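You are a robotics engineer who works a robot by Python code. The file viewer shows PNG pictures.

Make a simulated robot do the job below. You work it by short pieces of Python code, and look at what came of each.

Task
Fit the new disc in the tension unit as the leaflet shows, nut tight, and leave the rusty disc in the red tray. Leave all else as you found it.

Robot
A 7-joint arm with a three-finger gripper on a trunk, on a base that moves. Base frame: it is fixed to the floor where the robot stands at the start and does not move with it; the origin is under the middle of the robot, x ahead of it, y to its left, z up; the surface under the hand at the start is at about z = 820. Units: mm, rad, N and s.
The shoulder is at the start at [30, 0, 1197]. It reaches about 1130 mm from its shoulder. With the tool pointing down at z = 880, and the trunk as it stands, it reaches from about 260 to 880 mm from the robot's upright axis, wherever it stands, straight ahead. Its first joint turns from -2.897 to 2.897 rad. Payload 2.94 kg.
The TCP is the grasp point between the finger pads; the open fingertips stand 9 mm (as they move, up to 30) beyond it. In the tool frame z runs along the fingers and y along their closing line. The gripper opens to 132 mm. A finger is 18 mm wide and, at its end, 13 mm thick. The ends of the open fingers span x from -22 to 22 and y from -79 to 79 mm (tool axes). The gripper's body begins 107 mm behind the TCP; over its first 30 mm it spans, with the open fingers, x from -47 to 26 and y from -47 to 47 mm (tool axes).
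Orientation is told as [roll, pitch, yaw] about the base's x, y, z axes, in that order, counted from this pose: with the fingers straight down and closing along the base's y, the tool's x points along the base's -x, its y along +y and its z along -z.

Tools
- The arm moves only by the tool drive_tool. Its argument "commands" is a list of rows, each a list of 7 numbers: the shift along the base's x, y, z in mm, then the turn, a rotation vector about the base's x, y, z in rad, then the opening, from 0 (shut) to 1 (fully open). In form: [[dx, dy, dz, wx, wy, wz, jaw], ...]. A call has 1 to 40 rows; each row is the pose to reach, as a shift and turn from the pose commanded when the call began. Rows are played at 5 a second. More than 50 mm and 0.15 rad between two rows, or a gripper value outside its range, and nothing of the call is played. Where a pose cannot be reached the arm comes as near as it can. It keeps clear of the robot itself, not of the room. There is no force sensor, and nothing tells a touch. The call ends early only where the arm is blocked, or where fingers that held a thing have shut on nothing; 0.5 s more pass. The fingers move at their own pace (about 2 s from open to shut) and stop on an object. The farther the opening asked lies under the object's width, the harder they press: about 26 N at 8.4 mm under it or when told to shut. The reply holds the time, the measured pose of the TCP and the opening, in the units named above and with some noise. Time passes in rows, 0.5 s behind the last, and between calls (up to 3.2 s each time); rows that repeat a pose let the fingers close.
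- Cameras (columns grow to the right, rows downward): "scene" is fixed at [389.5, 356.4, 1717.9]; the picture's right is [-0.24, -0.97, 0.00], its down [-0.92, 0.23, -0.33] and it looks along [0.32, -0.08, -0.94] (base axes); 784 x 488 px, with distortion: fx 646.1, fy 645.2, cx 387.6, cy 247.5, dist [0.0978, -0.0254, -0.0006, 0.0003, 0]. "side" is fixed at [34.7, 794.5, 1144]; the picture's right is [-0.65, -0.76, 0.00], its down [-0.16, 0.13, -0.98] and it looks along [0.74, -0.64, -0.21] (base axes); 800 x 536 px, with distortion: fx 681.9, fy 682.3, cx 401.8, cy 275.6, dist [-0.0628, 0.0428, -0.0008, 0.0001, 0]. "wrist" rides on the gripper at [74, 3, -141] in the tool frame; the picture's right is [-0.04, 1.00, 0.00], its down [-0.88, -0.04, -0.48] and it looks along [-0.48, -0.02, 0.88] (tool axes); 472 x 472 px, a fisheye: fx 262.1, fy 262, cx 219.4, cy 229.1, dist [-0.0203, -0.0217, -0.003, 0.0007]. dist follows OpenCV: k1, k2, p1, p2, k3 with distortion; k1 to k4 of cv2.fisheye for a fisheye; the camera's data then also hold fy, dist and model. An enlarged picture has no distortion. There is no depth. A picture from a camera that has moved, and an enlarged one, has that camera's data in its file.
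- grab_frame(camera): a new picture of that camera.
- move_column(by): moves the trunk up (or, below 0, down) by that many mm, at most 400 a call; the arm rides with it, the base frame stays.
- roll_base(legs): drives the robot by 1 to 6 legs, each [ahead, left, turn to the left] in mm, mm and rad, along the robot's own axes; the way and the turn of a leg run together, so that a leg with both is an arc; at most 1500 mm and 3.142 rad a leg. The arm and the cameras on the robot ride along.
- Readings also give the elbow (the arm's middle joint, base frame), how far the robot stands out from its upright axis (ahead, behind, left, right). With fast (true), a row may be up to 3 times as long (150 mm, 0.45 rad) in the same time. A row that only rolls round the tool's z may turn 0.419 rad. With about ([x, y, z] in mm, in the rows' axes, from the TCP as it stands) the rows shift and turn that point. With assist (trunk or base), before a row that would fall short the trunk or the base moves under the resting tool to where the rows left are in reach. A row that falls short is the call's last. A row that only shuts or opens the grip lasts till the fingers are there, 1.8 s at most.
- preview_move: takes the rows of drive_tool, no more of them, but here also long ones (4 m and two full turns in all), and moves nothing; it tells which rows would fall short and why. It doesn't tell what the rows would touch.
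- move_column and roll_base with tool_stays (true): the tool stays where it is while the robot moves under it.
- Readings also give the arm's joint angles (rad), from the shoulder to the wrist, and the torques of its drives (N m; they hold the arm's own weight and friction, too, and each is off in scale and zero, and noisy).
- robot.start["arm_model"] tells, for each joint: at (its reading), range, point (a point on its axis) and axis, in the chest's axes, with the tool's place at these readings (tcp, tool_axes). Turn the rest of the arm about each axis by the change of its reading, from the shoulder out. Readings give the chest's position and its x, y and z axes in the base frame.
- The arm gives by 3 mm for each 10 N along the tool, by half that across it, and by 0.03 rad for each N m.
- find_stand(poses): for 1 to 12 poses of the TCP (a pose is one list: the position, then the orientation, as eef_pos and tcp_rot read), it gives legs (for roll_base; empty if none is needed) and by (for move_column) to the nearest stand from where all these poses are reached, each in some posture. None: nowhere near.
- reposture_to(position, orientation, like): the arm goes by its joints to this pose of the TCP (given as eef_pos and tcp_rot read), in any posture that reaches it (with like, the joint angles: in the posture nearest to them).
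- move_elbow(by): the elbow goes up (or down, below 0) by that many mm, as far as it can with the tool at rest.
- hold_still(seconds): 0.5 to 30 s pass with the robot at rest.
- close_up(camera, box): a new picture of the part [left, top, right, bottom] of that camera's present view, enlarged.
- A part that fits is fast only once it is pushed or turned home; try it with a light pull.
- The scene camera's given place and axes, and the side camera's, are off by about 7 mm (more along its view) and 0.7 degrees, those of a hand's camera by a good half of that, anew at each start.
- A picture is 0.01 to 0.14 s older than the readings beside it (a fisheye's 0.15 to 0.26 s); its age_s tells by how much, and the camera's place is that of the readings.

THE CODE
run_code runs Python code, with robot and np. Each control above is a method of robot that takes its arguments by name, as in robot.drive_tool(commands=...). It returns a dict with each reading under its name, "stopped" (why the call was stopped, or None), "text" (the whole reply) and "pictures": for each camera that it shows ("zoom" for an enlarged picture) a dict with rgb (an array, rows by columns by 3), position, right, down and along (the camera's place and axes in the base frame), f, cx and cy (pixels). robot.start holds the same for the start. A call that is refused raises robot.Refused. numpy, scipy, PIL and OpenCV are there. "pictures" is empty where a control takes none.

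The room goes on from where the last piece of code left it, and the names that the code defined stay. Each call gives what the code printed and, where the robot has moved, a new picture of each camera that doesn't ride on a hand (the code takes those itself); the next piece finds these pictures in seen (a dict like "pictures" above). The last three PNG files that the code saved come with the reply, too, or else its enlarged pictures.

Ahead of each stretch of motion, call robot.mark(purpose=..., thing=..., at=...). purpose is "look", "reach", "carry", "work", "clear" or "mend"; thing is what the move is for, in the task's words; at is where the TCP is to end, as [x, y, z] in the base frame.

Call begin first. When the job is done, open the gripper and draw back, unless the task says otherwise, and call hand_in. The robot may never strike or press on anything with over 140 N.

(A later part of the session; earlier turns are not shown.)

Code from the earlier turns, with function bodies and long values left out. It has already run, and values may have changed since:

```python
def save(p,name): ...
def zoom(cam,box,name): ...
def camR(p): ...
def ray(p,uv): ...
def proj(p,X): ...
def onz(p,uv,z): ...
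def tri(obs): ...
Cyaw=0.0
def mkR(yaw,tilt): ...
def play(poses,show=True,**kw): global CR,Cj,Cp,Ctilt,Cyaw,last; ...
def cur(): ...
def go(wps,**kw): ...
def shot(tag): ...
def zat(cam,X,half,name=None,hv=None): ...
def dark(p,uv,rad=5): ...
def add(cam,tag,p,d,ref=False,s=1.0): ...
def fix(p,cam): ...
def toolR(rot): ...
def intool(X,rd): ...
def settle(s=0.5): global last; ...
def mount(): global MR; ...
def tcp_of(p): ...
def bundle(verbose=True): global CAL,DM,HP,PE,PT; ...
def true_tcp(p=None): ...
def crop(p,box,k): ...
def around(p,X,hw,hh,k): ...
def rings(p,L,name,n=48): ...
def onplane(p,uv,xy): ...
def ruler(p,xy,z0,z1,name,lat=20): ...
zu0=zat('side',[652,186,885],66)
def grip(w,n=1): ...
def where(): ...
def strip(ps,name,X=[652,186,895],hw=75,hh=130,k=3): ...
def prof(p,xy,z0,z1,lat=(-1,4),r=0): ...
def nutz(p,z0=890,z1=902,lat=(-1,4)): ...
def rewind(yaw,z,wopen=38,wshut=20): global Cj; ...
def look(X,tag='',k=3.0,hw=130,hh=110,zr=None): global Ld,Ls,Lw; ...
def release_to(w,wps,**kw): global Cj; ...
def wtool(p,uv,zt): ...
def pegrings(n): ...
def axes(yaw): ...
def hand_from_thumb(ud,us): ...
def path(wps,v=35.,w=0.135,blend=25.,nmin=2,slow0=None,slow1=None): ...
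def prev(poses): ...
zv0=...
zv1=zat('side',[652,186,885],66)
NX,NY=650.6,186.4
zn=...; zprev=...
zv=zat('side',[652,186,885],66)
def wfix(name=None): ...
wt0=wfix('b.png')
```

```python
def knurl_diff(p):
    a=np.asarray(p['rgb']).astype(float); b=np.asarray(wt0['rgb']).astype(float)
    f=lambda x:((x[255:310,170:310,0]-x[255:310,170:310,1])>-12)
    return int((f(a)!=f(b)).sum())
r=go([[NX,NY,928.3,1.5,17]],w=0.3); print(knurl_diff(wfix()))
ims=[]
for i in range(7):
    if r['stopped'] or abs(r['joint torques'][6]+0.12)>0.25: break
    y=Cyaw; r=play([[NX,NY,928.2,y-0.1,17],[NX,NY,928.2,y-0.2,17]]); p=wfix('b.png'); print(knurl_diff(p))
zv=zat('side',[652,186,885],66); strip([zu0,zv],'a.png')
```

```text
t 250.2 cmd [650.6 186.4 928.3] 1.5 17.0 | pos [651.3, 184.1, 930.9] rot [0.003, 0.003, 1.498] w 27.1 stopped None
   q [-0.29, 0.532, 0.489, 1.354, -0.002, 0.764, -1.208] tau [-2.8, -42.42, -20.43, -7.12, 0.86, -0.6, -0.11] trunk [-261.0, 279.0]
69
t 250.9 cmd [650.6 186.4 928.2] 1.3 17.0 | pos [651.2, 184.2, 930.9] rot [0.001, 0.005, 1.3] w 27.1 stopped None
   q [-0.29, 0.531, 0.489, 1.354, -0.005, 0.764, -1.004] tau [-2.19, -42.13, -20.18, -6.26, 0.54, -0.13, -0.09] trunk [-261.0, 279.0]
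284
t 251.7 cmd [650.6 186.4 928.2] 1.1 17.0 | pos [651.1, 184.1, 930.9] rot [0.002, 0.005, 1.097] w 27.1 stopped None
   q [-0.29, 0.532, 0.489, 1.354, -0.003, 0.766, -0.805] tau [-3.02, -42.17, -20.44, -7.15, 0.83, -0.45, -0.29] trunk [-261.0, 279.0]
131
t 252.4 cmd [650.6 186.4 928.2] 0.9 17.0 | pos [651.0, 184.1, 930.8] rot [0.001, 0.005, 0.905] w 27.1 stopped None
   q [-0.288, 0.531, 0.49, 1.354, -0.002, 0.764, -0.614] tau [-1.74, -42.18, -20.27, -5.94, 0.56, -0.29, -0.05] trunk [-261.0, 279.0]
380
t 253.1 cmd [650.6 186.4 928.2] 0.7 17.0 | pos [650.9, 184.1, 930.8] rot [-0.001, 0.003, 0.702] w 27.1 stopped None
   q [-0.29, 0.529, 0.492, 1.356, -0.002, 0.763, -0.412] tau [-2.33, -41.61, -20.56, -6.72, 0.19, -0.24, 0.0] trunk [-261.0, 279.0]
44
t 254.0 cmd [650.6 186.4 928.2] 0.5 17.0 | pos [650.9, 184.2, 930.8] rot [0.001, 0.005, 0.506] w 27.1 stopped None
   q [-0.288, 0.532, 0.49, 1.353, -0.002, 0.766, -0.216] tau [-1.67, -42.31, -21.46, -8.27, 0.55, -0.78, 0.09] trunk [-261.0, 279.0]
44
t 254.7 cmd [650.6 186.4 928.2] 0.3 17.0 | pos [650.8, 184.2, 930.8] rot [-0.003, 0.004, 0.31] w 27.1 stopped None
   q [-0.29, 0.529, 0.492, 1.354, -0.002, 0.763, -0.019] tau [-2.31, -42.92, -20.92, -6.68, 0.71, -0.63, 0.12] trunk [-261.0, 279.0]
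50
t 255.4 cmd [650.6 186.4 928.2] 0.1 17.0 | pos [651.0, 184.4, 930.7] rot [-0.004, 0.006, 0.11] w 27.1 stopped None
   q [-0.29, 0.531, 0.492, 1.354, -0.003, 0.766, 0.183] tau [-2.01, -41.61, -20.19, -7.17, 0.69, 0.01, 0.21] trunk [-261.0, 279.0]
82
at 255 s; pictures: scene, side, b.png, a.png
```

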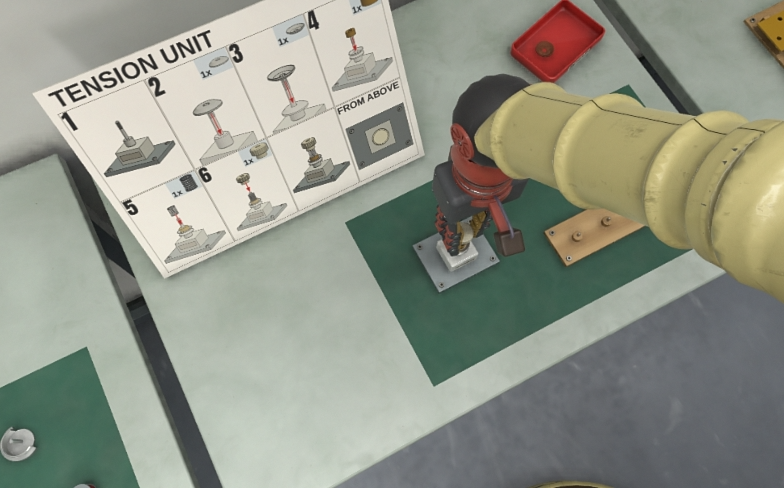

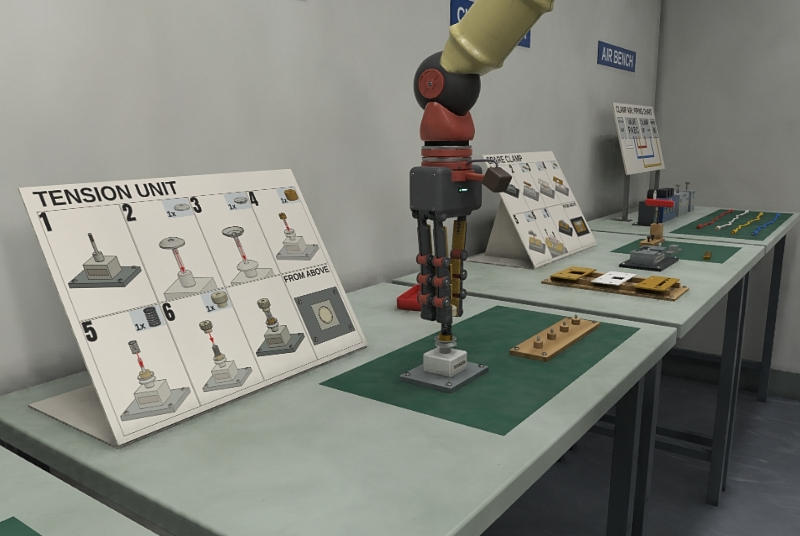

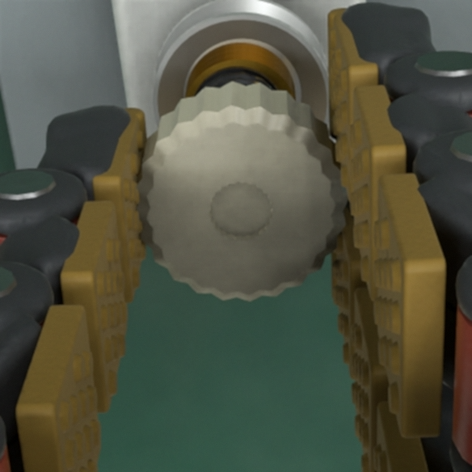

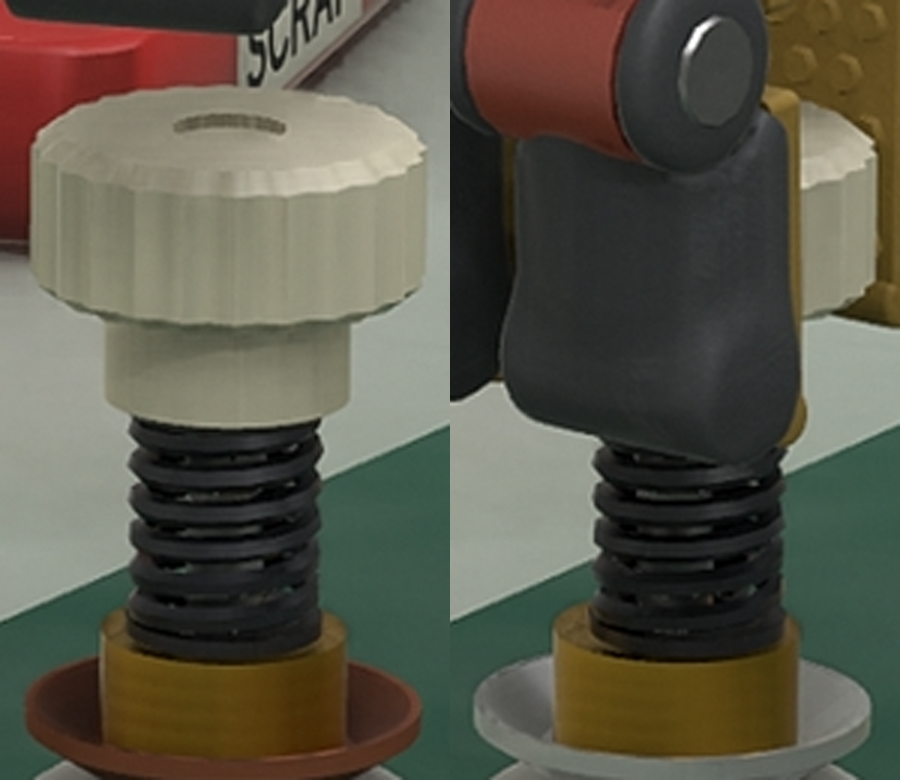

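```python
r=play([[NX,NY,928.2,0.0,17],[NX,NY,928.2,-0.1,17],[NX,NY,928.2,-0.15,17]]); settle(); p=wfix('b.png'); print(knurl_diff(p))
```

```text
t 256.2 cmd [650.6 186.4 928.2] -0.15 17.0 | pos [650.8, 184.4, 930.7] rot [-0.004, 0.002, -0.14] w 26.5 stopped None
   q [-0.29, 0.527, 0.494, 1.356, -0.003, 0.759, 0.433] tau [-1.25, -42.39, -20.34, -7.99, 0.56, -0.41, 0.23] trunk [-261.0, 279.0]
t 256.7 [650.9, 184.4, 930.7] [-0.003, 0.0, -0.142] 26.5 [-0.29, 0.529, 0.494, 1.356, -0.003, 0.761, 0.436] [-1.35, -42.67, -21.01, -7.44, 0.11, -0.5, 0.17]
230
at 257 s; pictures: scene, side, b.png
```

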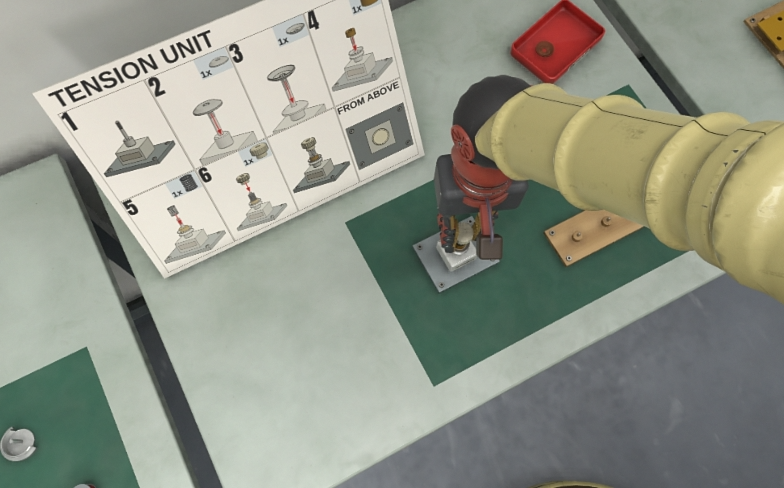

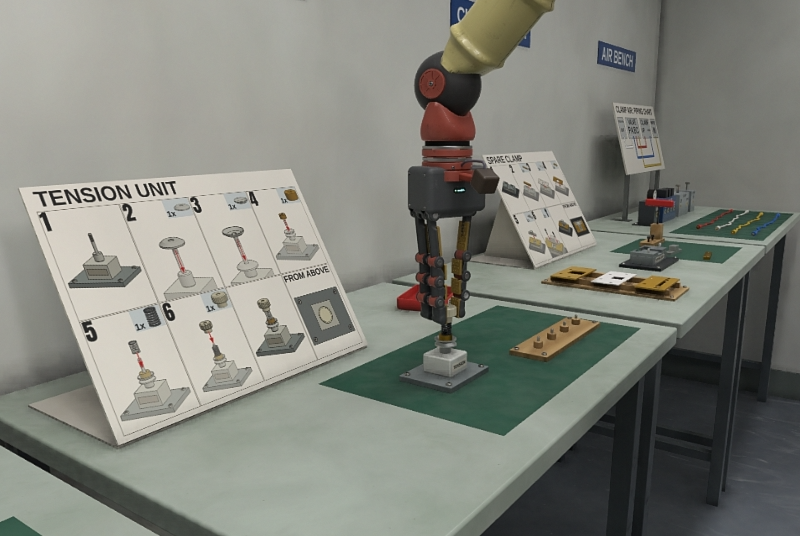

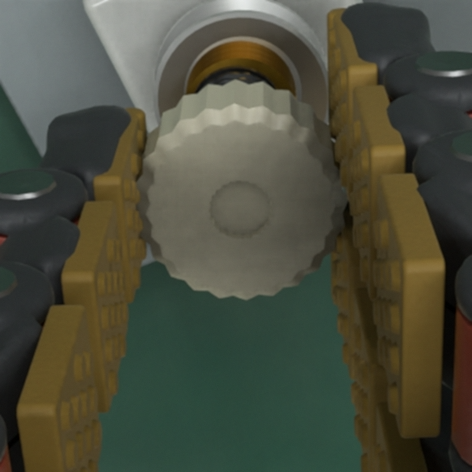

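```python
robot.mark(purpose='clear',thing='nut',at=[560,110,1050])
grip(44)
r=go([[NX,NY,1000,-0.15,70],[560,110,1050,-0.1,110]],v=32,blend=25,slow0=(15,14)); settle()
zv=zat('side',[652,186,885],66); print(nutz(zu0),nutz(zv)); strip([zu0,zv],'a.png',X=[652,186,886],hw=85,hh=160,k=2.6)
zoom('scene',[400,0,720,300],'b.png')
zt=fix(zoom('scene',[495,0,615,90],'c.png'),'scene')
```

```text
t 257.7 cmd [650.6 186.4 928.2] -0.15 44.0 | pos [649.2, 186.1, 930.1] rot [-0.005, 0.0, -0.152] w 43.7 stopped None
   q [-0.291, 0.529, 0.492, 1.354, -0.005, 0.763, 0.447] tau [-1.63, -41.34, -20.16, -6.84, 0.0, -0.13, -0.05] trunk [-261.0, 279.0]
t 260.2 cmd [ 560.  110. 1050.] -0.1 110.0 | pos [560.1, 110.1, 1050.5] rot [0.003, 0.001, -0.103] w 110.4 stopped None
   q [-0.201, 0.15, 0.504, 1.66, 0.005, 0.826, 0.298] tau [-0.61, -30.32, -18.63, -7.38, -0.09, -0.15, -0.08] trunk [-261.0, 279.0]
t 260.7 [560.1, 110.0, 1050.7] [0.001, 0.001, -0.103] 110.4 [-0.201, 0.15, 0.503, 1.658, 0.003, 0.827, 0.3] [-1.22, -29.74, -18.3, -7.78, 0.12, -0.07, 0.0]
894.7999999999956 894.7499999999957
at 261 s; pictures: scene, side, a.png, b.png, c.png
```

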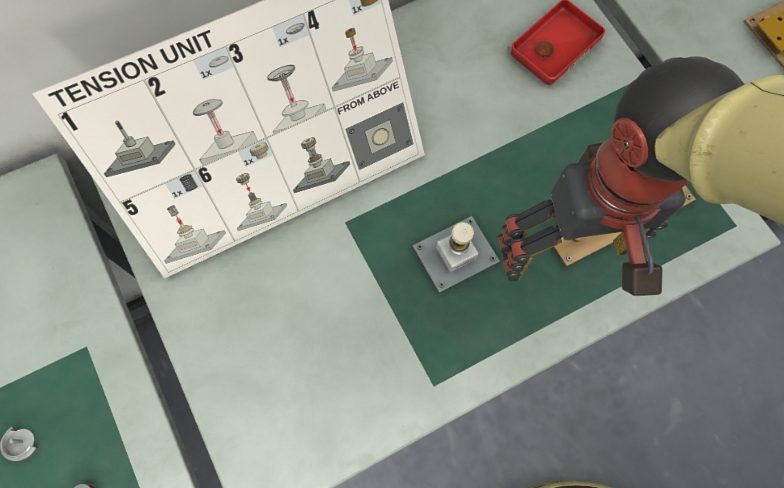

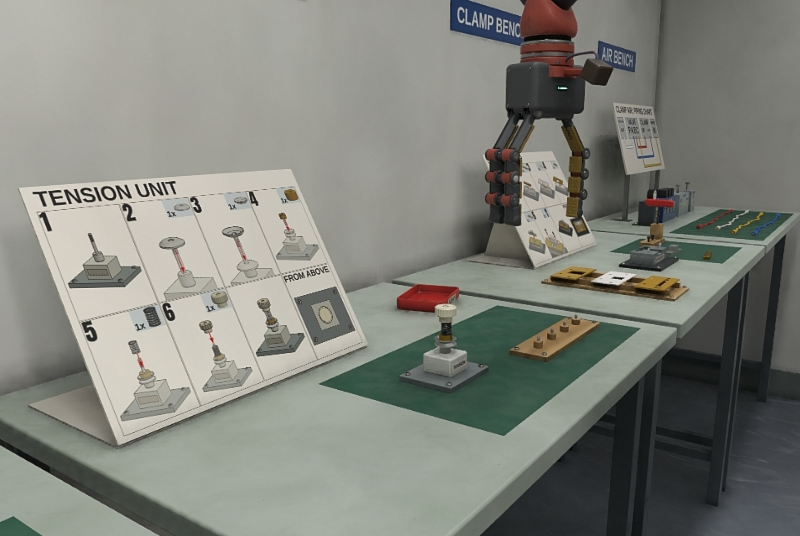

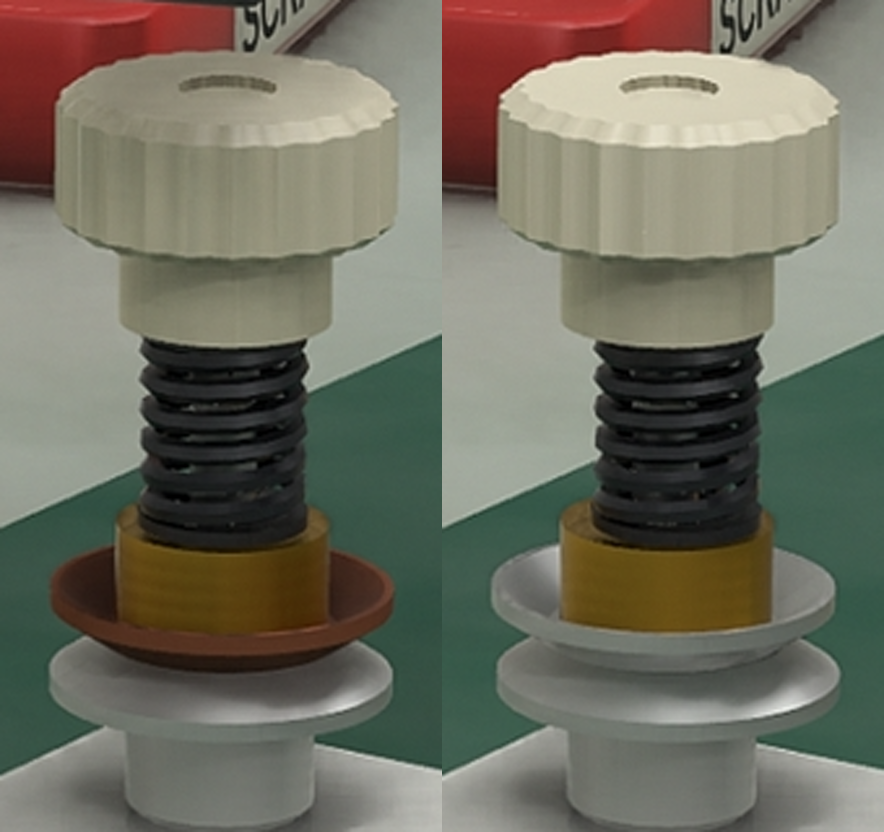

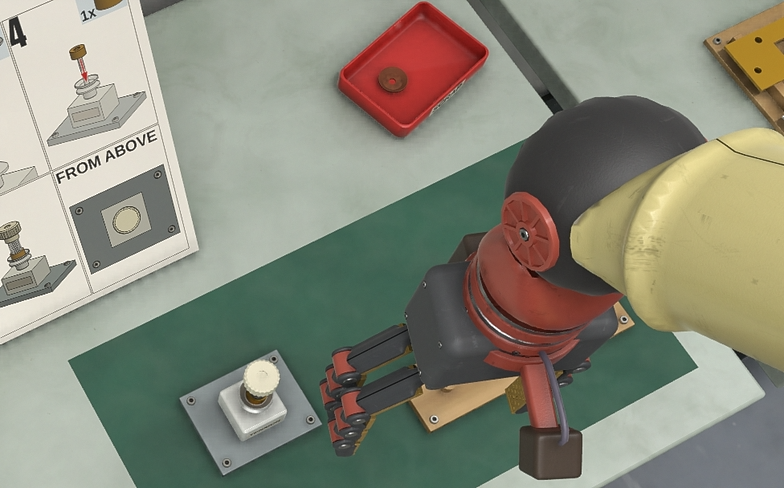

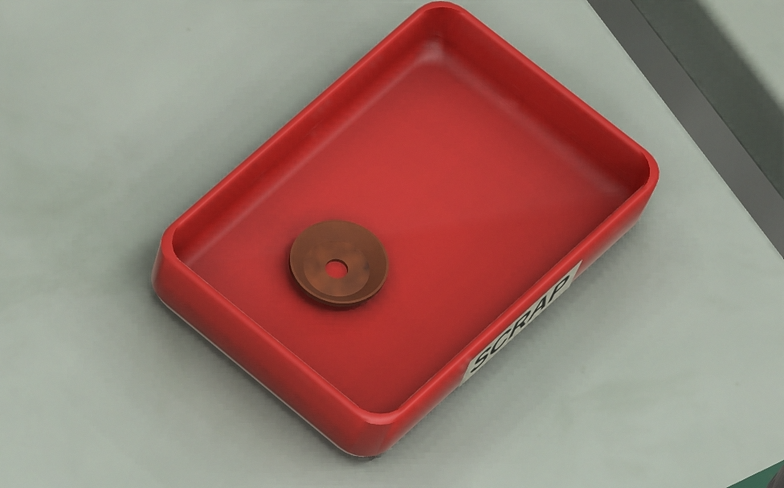

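Request:
hand_in()

```text
Handed in.
```

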